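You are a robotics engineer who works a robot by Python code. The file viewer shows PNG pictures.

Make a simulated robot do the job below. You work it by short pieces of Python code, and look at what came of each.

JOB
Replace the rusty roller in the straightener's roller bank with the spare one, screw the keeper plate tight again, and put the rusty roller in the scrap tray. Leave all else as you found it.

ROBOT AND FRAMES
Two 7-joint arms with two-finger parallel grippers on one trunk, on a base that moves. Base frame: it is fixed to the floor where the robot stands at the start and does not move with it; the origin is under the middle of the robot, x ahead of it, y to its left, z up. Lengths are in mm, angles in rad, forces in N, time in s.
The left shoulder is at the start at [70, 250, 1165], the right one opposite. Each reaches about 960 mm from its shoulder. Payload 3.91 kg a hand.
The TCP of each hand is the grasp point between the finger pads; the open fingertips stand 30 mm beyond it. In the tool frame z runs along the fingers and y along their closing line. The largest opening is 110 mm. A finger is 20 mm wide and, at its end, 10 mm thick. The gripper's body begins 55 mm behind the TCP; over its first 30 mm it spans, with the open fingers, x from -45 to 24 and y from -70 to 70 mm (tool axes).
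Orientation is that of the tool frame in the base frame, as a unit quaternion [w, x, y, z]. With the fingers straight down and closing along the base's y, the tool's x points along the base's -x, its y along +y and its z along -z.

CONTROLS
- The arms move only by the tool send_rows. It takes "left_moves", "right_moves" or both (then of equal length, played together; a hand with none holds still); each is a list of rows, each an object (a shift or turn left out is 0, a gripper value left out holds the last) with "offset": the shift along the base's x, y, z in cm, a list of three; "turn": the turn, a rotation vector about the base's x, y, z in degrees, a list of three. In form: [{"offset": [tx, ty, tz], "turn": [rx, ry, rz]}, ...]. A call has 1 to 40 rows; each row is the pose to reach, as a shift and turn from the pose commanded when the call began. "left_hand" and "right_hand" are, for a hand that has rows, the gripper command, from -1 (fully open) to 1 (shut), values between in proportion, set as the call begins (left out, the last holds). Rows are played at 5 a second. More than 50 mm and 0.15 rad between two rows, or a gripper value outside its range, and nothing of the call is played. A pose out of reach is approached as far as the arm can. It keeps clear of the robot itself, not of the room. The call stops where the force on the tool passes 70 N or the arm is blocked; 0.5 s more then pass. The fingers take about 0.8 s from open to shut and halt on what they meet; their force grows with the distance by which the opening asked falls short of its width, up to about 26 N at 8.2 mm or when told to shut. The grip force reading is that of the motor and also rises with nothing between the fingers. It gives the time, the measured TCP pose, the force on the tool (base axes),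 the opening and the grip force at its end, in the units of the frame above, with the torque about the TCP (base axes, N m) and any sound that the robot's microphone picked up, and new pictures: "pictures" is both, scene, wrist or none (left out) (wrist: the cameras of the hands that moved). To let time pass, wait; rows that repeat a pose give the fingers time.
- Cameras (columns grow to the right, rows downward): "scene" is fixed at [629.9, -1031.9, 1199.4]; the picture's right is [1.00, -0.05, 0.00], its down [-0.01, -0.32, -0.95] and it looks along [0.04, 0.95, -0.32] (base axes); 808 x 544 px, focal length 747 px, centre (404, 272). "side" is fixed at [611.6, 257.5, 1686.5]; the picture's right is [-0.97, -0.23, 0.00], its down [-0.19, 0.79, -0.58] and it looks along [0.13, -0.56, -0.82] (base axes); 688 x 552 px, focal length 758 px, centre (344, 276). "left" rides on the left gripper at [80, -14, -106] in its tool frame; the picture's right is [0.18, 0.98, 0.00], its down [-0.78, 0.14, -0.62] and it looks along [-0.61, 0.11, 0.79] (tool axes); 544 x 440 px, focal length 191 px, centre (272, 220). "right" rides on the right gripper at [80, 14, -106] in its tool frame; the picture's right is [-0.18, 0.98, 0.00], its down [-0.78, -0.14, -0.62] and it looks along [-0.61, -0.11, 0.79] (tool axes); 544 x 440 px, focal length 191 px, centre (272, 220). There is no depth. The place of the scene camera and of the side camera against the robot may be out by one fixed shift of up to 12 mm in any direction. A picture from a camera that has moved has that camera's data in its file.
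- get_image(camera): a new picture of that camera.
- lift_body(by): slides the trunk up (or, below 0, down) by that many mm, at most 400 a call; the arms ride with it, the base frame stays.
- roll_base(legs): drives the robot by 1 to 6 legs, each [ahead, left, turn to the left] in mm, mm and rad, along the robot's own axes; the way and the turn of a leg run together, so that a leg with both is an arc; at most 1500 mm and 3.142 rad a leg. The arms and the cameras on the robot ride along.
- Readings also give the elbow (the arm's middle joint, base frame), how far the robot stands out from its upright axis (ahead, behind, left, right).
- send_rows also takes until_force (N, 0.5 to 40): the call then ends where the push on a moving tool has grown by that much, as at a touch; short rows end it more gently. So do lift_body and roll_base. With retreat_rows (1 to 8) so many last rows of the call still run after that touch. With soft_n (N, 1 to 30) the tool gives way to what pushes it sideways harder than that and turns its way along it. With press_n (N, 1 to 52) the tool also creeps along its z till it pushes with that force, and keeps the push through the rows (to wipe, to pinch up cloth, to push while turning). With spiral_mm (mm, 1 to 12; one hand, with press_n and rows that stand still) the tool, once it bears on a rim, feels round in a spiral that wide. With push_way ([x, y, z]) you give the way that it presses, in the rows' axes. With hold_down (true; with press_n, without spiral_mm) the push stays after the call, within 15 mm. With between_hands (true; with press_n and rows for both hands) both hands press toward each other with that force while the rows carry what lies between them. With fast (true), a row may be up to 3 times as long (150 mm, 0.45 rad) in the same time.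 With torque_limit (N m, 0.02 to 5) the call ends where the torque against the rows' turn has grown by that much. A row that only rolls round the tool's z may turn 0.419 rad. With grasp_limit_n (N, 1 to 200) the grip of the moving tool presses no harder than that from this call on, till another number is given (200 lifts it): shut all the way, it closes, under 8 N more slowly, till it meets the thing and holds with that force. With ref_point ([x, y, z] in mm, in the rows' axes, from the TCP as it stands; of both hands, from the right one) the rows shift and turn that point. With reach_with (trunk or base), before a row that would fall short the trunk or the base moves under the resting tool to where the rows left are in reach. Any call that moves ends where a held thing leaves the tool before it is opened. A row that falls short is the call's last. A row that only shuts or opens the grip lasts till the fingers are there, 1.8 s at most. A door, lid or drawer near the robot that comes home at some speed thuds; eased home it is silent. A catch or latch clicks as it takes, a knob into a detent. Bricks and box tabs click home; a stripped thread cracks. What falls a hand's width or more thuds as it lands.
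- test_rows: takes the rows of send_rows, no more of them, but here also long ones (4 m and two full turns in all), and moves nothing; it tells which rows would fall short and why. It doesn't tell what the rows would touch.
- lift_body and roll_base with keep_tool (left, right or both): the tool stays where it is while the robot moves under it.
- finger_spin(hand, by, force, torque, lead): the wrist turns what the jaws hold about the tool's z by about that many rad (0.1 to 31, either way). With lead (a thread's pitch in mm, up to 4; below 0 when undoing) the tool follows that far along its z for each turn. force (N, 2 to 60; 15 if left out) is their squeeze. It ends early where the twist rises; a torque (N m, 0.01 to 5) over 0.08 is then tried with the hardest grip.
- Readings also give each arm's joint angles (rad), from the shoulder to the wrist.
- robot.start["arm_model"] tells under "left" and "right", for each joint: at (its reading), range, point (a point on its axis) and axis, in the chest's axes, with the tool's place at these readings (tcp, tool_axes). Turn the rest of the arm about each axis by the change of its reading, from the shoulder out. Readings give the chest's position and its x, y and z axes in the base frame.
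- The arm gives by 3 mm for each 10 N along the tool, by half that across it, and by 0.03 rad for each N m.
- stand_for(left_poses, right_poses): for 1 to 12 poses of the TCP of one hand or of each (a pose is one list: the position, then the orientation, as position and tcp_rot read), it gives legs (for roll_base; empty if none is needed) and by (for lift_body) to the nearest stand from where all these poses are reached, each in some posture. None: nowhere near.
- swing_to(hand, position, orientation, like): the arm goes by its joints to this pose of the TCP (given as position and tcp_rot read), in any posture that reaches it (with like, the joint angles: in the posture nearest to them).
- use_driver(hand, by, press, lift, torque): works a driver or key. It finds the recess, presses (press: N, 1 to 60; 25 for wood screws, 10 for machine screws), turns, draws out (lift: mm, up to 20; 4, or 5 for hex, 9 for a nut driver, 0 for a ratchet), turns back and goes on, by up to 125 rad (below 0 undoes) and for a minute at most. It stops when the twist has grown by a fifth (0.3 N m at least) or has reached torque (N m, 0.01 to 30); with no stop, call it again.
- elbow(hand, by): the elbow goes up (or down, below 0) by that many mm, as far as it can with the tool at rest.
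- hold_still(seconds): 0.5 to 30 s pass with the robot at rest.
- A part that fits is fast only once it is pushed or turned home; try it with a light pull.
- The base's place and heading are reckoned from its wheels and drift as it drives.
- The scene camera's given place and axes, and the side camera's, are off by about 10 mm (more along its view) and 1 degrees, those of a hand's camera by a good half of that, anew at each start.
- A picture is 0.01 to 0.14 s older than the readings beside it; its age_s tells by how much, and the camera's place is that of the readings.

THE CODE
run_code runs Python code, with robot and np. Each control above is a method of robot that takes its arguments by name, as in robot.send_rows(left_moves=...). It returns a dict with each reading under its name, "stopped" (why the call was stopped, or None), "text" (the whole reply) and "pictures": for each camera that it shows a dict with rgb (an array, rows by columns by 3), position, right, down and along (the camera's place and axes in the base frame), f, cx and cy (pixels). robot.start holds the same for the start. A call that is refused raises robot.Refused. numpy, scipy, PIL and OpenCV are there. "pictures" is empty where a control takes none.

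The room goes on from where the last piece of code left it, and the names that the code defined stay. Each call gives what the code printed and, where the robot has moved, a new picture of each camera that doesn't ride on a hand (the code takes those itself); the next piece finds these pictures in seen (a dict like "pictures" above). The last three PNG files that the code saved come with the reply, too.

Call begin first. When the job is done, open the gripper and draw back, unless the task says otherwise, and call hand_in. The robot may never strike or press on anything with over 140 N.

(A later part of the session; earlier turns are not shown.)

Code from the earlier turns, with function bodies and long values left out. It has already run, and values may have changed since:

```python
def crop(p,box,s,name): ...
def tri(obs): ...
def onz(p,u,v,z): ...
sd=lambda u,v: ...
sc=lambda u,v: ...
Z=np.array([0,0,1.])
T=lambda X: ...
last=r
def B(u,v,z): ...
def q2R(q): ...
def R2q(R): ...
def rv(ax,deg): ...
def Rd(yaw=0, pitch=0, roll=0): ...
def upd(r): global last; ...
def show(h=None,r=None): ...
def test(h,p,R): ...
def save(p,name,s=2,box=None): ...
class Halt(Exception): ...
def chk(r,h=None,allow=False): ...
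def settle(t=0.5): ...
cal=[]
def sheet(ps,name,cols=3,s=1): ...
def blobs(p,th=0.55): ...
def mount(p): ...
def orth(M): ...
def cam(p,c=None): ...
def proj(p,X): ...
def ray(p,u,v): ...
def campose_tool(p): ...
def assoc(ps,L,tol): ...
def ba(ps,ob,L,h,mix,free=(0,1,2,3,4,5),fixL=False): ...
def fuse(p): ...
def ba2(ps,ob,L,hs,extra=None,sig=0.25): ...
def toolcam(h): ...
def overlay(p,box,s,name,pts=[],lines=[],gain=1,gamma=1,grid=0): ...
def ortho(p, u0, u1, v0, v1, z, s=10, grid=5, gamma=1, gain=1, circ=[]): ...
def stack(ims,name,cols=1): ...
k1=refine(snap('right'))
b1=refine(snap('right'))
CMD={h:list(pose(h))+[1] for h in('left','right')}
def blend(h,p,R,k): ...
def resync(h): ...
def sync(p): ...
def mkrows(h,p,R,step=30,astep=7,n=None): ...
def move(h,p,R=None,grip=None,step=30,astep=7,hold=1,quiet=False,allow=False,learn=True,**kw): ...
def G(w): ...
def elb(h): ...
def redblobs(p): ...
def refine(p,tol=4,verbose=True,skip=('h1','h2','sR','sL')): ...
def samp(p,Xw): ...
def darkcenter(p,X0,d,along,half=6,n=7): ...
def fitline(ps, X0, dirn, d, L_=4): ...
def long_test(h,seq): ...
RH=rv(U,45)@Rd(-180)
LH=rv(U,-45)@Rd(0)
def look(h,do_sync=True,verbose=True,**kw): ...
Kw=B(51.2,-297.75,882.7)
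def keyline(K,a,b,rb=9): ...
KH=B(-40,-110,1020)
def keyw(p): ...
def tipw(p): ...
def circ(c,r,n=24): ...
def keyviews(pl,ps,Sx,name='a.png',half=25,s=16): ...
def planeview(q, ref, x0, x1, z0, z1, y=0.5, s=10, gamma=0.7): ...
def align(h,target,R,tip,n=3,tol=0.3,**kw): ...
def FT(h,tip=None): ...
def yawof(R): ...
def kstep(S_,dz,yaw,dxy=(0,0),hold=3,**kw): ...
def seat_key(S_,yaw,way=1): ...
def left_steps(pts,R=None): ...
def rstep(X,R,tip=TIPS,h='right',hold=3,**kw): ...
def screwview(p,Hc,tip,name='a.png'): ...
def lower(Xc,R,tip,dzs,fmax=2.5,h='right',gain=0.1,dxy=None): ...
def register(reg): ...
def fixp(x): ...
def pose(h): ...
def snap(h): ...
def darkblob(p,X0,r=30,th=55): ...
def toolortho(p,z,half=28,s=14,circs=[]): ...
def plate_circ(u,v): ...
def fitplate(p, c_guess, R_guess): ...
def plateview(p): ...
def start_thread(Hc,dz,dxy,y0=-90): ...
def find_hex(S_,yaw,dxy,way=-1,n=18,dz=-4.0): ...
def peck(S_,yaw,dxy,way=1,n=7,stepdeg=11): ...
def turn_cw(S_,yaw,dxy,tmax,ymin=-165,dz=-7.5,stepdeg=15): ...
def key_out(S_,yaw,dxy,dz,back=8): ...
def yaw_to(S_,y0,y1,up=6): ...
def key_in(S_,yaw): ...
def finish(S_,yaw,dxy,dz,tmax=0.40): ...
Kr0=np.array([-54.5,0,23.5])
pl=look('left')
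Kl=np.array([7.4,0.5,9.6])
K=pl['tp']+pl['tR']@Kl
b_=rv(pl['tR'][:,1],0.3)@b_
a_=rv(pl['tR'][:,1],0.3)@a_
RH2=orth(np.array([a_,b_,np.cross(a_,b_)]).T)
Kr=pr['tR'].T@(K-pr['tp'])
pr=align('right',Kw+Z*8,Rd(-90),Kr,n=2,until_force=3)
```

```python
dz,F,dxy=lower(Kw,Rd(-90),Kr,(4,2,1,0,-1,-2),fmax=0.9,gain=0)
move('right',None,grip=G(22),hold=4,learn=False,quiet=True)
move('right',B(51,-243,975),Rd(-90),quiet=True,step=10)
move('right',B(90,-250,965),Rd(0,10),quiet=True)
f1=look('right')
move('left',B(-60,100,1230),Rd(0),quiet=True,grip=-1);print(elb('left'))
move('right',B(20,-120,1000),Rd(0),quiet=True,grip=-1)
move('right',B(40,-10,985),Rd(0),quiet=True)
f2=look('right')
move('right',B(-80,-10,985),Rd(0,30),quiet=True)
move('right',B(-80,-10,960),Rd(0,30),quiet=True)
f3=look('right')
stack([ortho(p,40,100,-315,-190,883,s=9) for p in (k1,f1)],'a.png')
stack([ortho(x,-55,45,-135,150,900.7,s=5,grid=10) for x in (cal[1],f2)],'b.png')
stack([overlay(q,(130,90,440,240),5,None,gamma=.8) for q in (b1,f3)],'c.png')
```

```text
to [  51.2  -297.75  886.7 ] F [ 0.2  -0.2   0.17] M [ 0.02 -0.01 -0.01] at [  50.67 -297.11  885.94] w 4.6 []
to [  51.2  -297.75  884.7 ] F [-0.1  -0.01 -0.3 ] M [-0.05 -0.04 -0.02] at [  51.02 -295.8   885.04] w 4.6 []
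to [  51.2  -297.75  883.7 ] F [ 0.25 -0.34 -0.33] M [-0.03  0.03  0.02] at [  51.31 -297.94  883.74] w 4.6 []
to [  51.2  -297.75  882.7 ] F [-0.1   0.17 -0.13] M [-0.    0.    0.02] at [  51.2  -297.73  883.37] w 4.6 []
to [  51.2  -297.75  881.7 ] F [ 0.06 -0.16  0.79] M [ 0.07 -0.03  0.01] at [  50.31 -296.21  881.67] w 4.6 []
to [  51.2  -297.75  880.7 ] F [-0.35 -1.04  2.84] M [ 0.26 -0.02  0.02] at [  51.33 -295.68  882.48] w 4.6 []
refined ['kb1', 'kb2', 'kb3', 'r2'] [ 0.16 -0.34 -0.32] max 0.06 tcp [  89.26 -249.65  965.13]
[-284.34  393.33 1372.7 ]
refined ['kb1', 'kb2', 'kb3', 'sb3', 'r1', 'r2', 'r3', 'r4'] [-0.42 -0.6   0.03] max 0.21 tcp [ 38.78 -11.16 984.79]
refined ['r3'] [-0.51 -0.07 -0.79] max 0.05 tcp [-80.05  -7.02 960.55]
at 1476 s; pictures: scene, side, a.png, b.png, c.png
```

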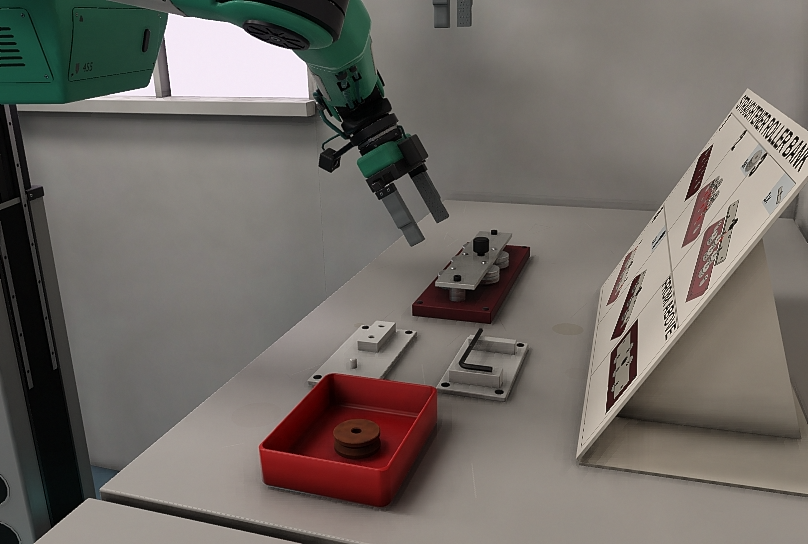

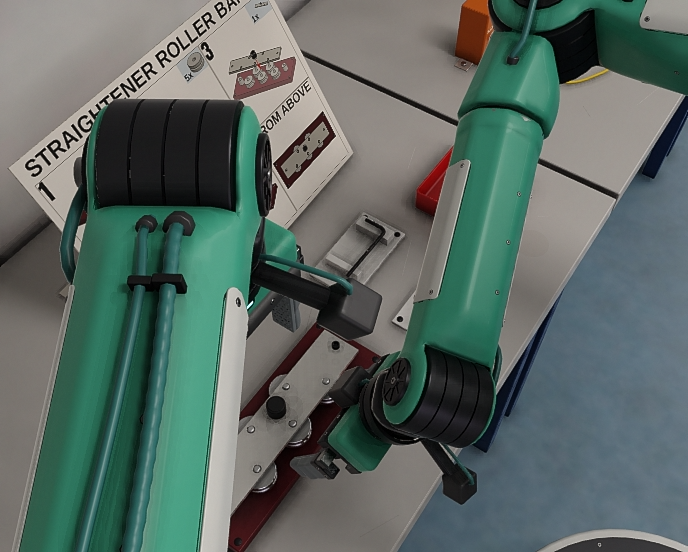

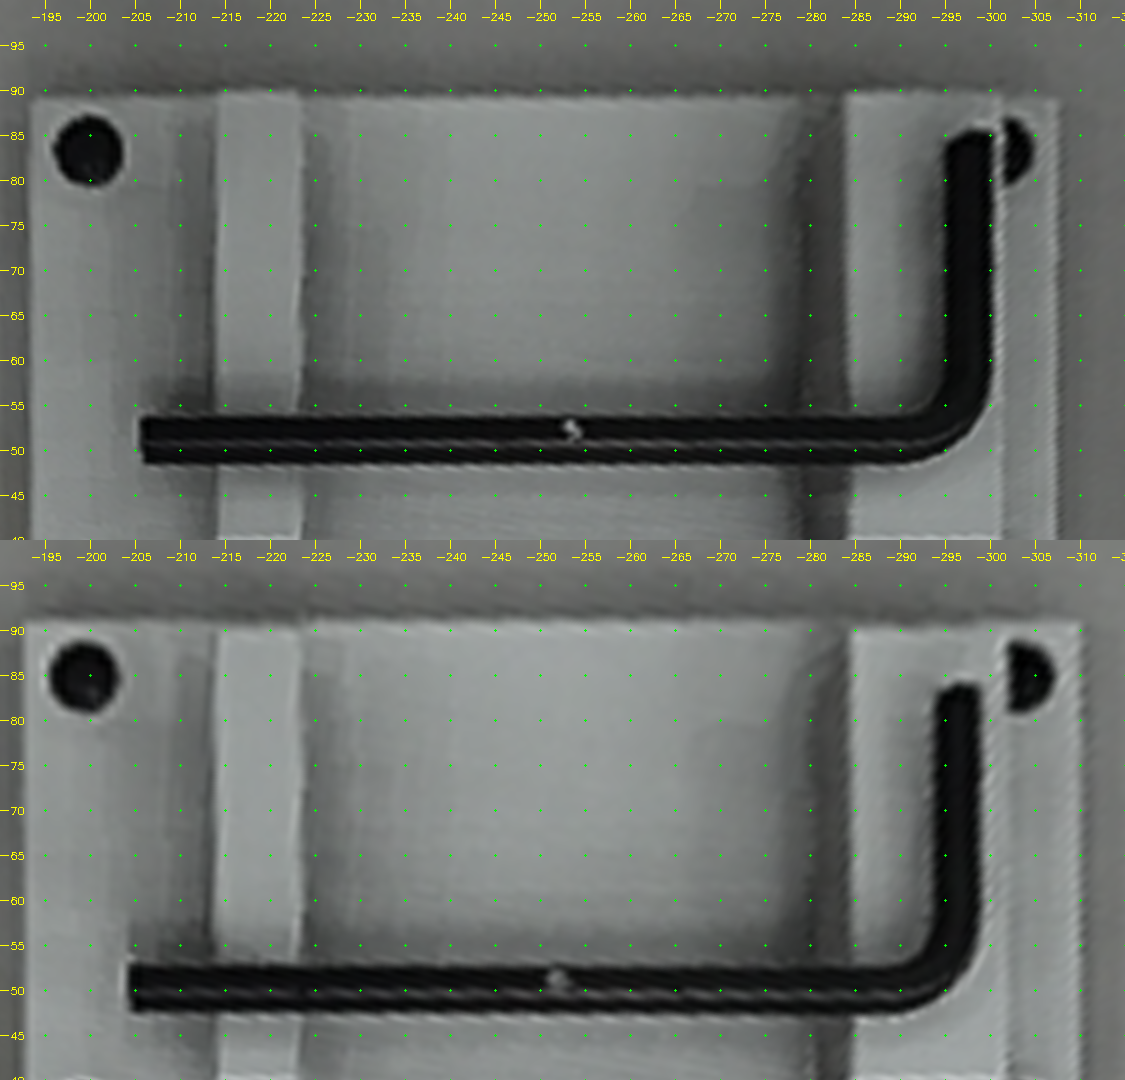

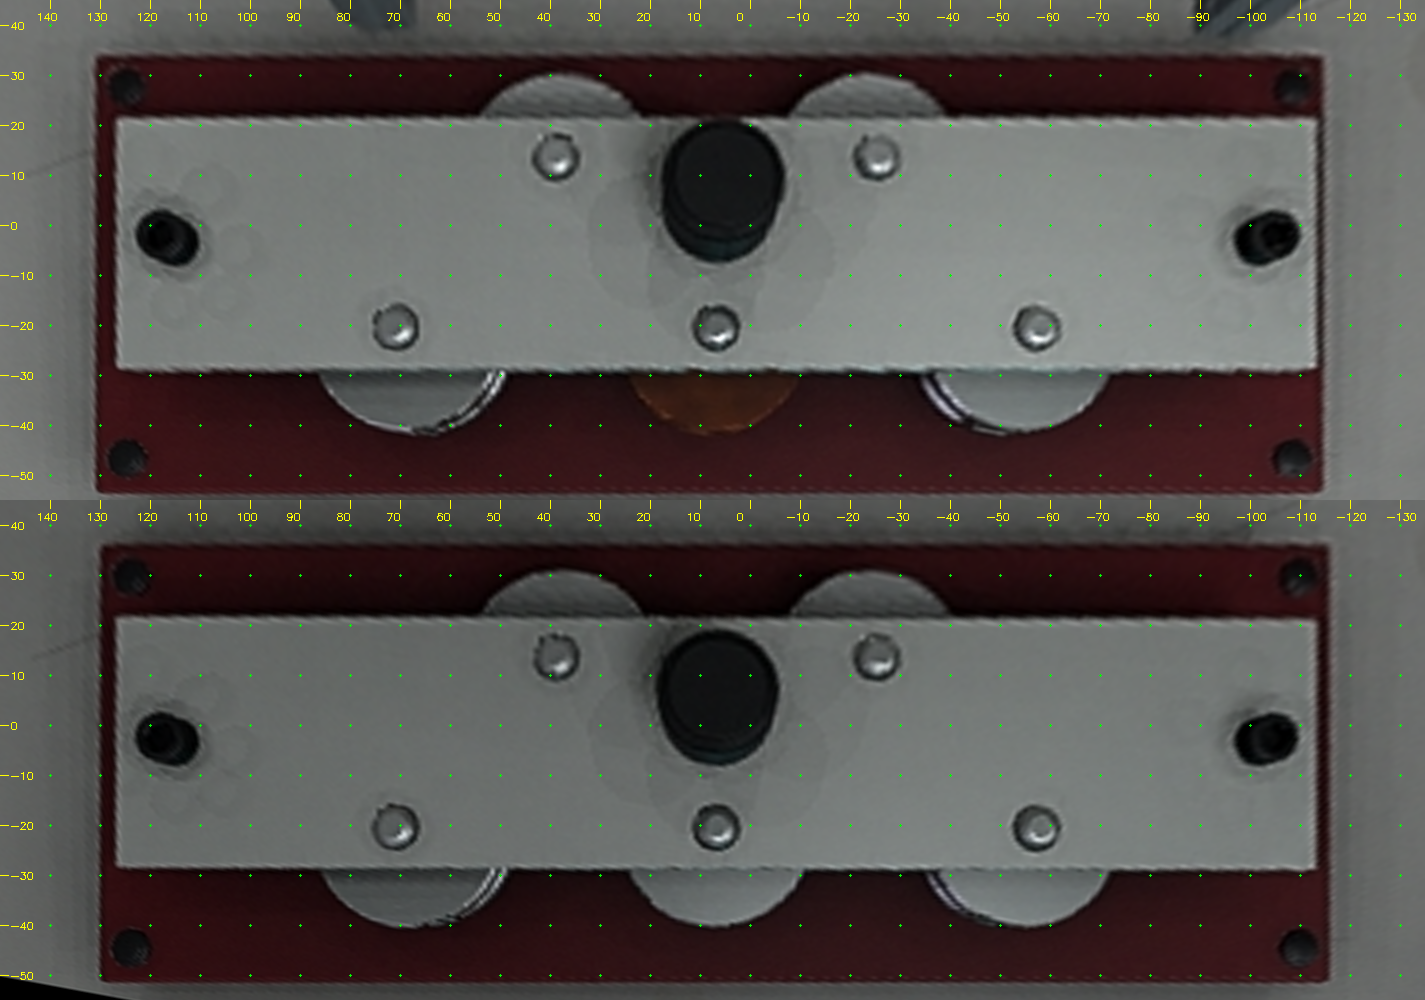

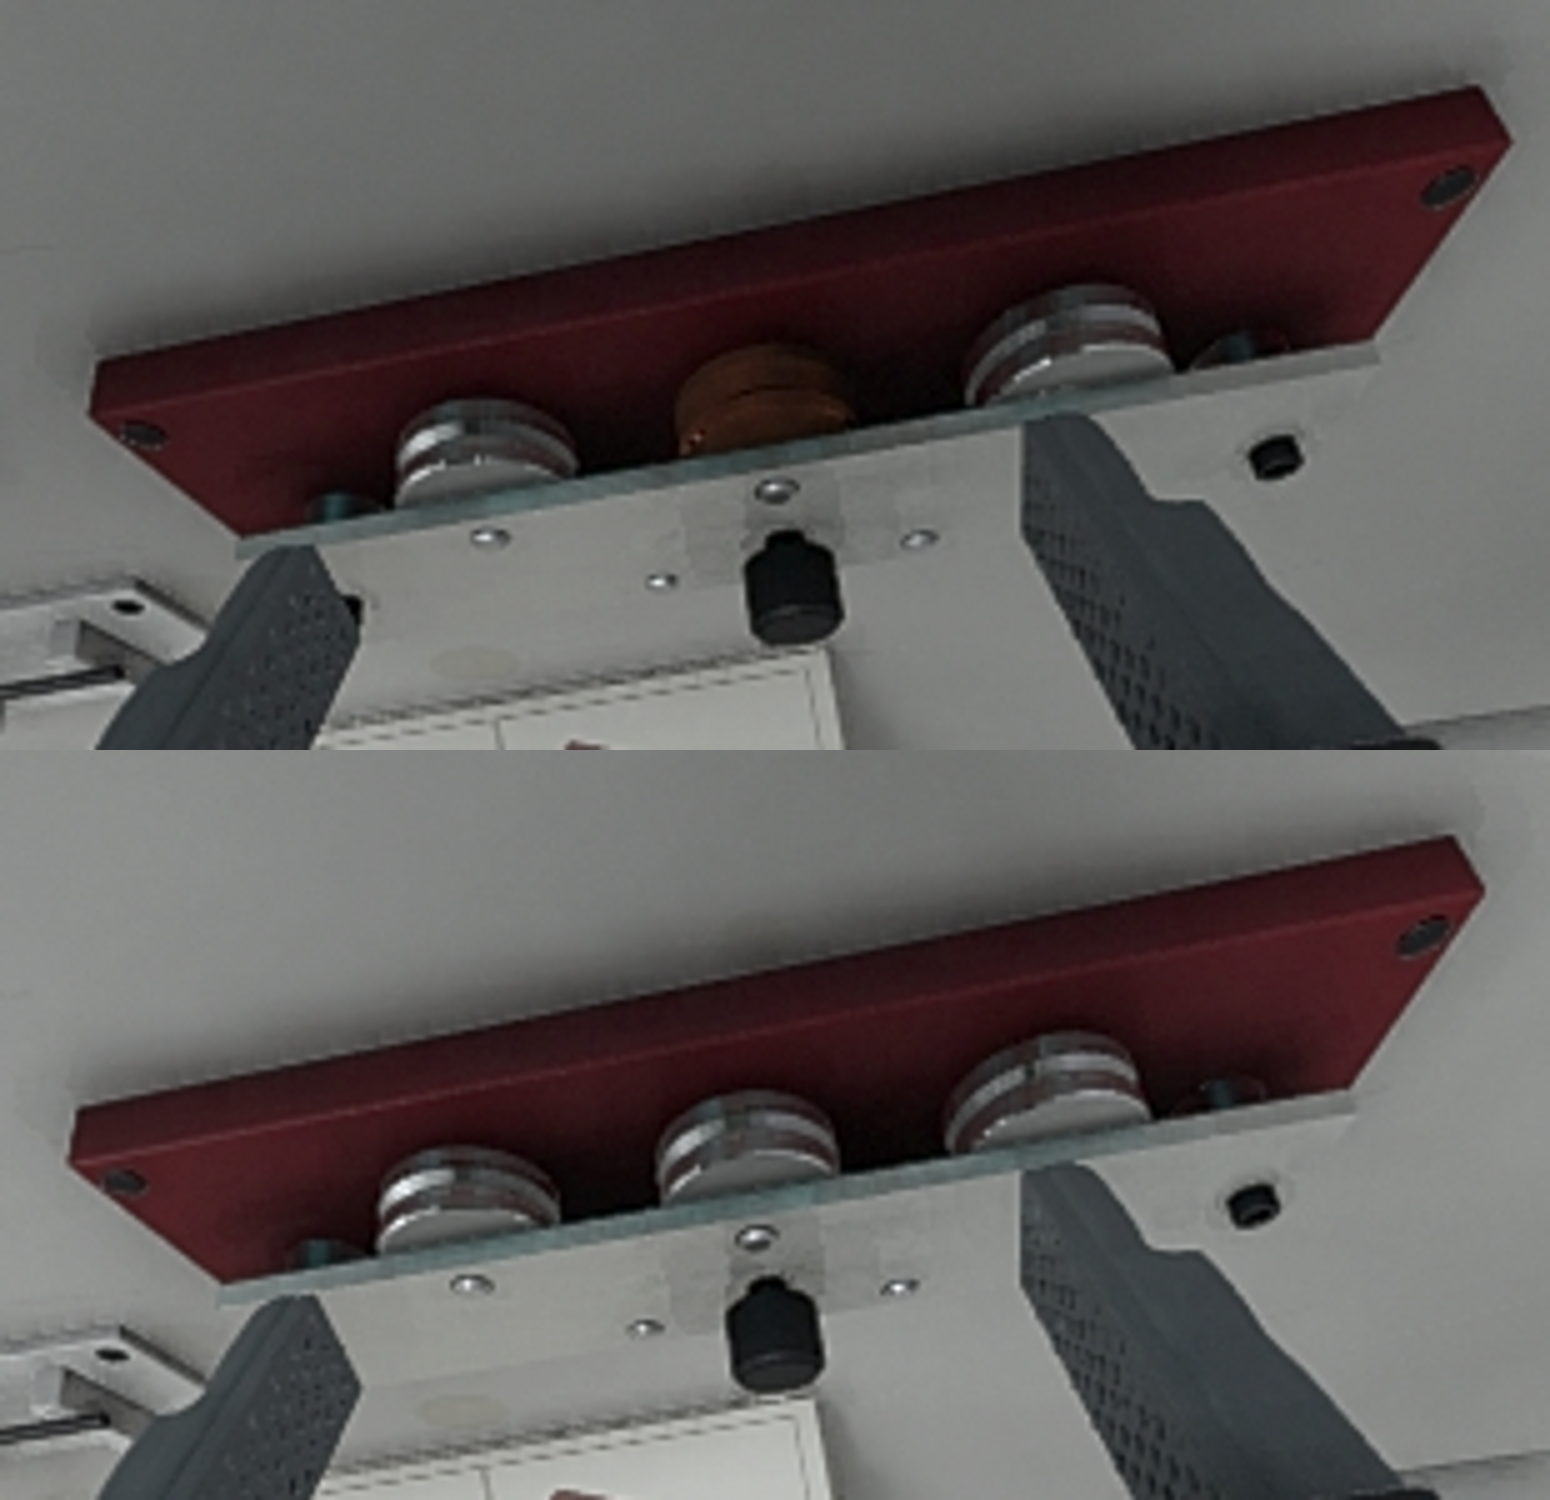

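```python
move('right',B(-110,-120,1060),Rd(0),quiet=True)
move('right',B(-150,-300,1150),Rd(0),quiet=True)
settle(2);show();print(elb('left'),elb('right'))
```

```text
left T [ -60.04   97.24 1227.8 ] z [ 0.  0. -1.] x [-1. -0.  0.] F [0.41 0.05 0.4 ] M [-0.02  0.02  0.01] w 109.9 g 0.0 q [ 1.73  0.57 -1.5   1.75  1.73 -1.7   0.99]
right T [-148.99 -301.95 1150.1 ] z [-0.  0. -1.] x [-1. -0.  0.] F [-0.24 -0.2   0.2 ] M [0.02 0.02 0.02] w 109.5 g 0.0 q [ 1.71  1.11 -1.63  2.35 -1.49  1.57 -1.7 ]
['stops so far: 1']
[-285.9   392.08 1371.9 ] [-223.5  -665.93 1340.1 ]
at 1482 s; pictures: scene, side
```

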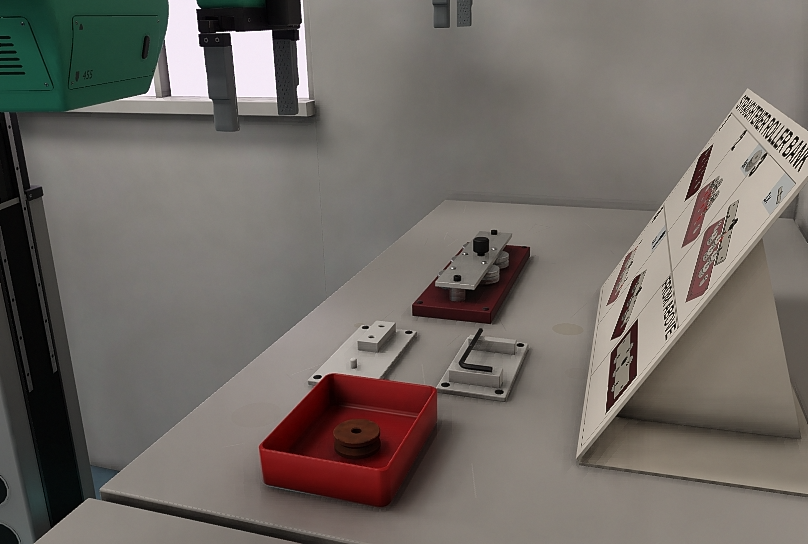

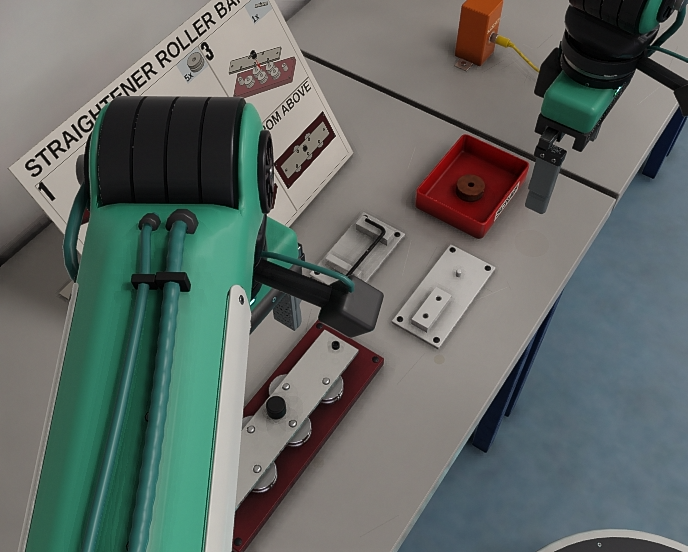

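Request:
hand_in()

```text
Handed in.
```

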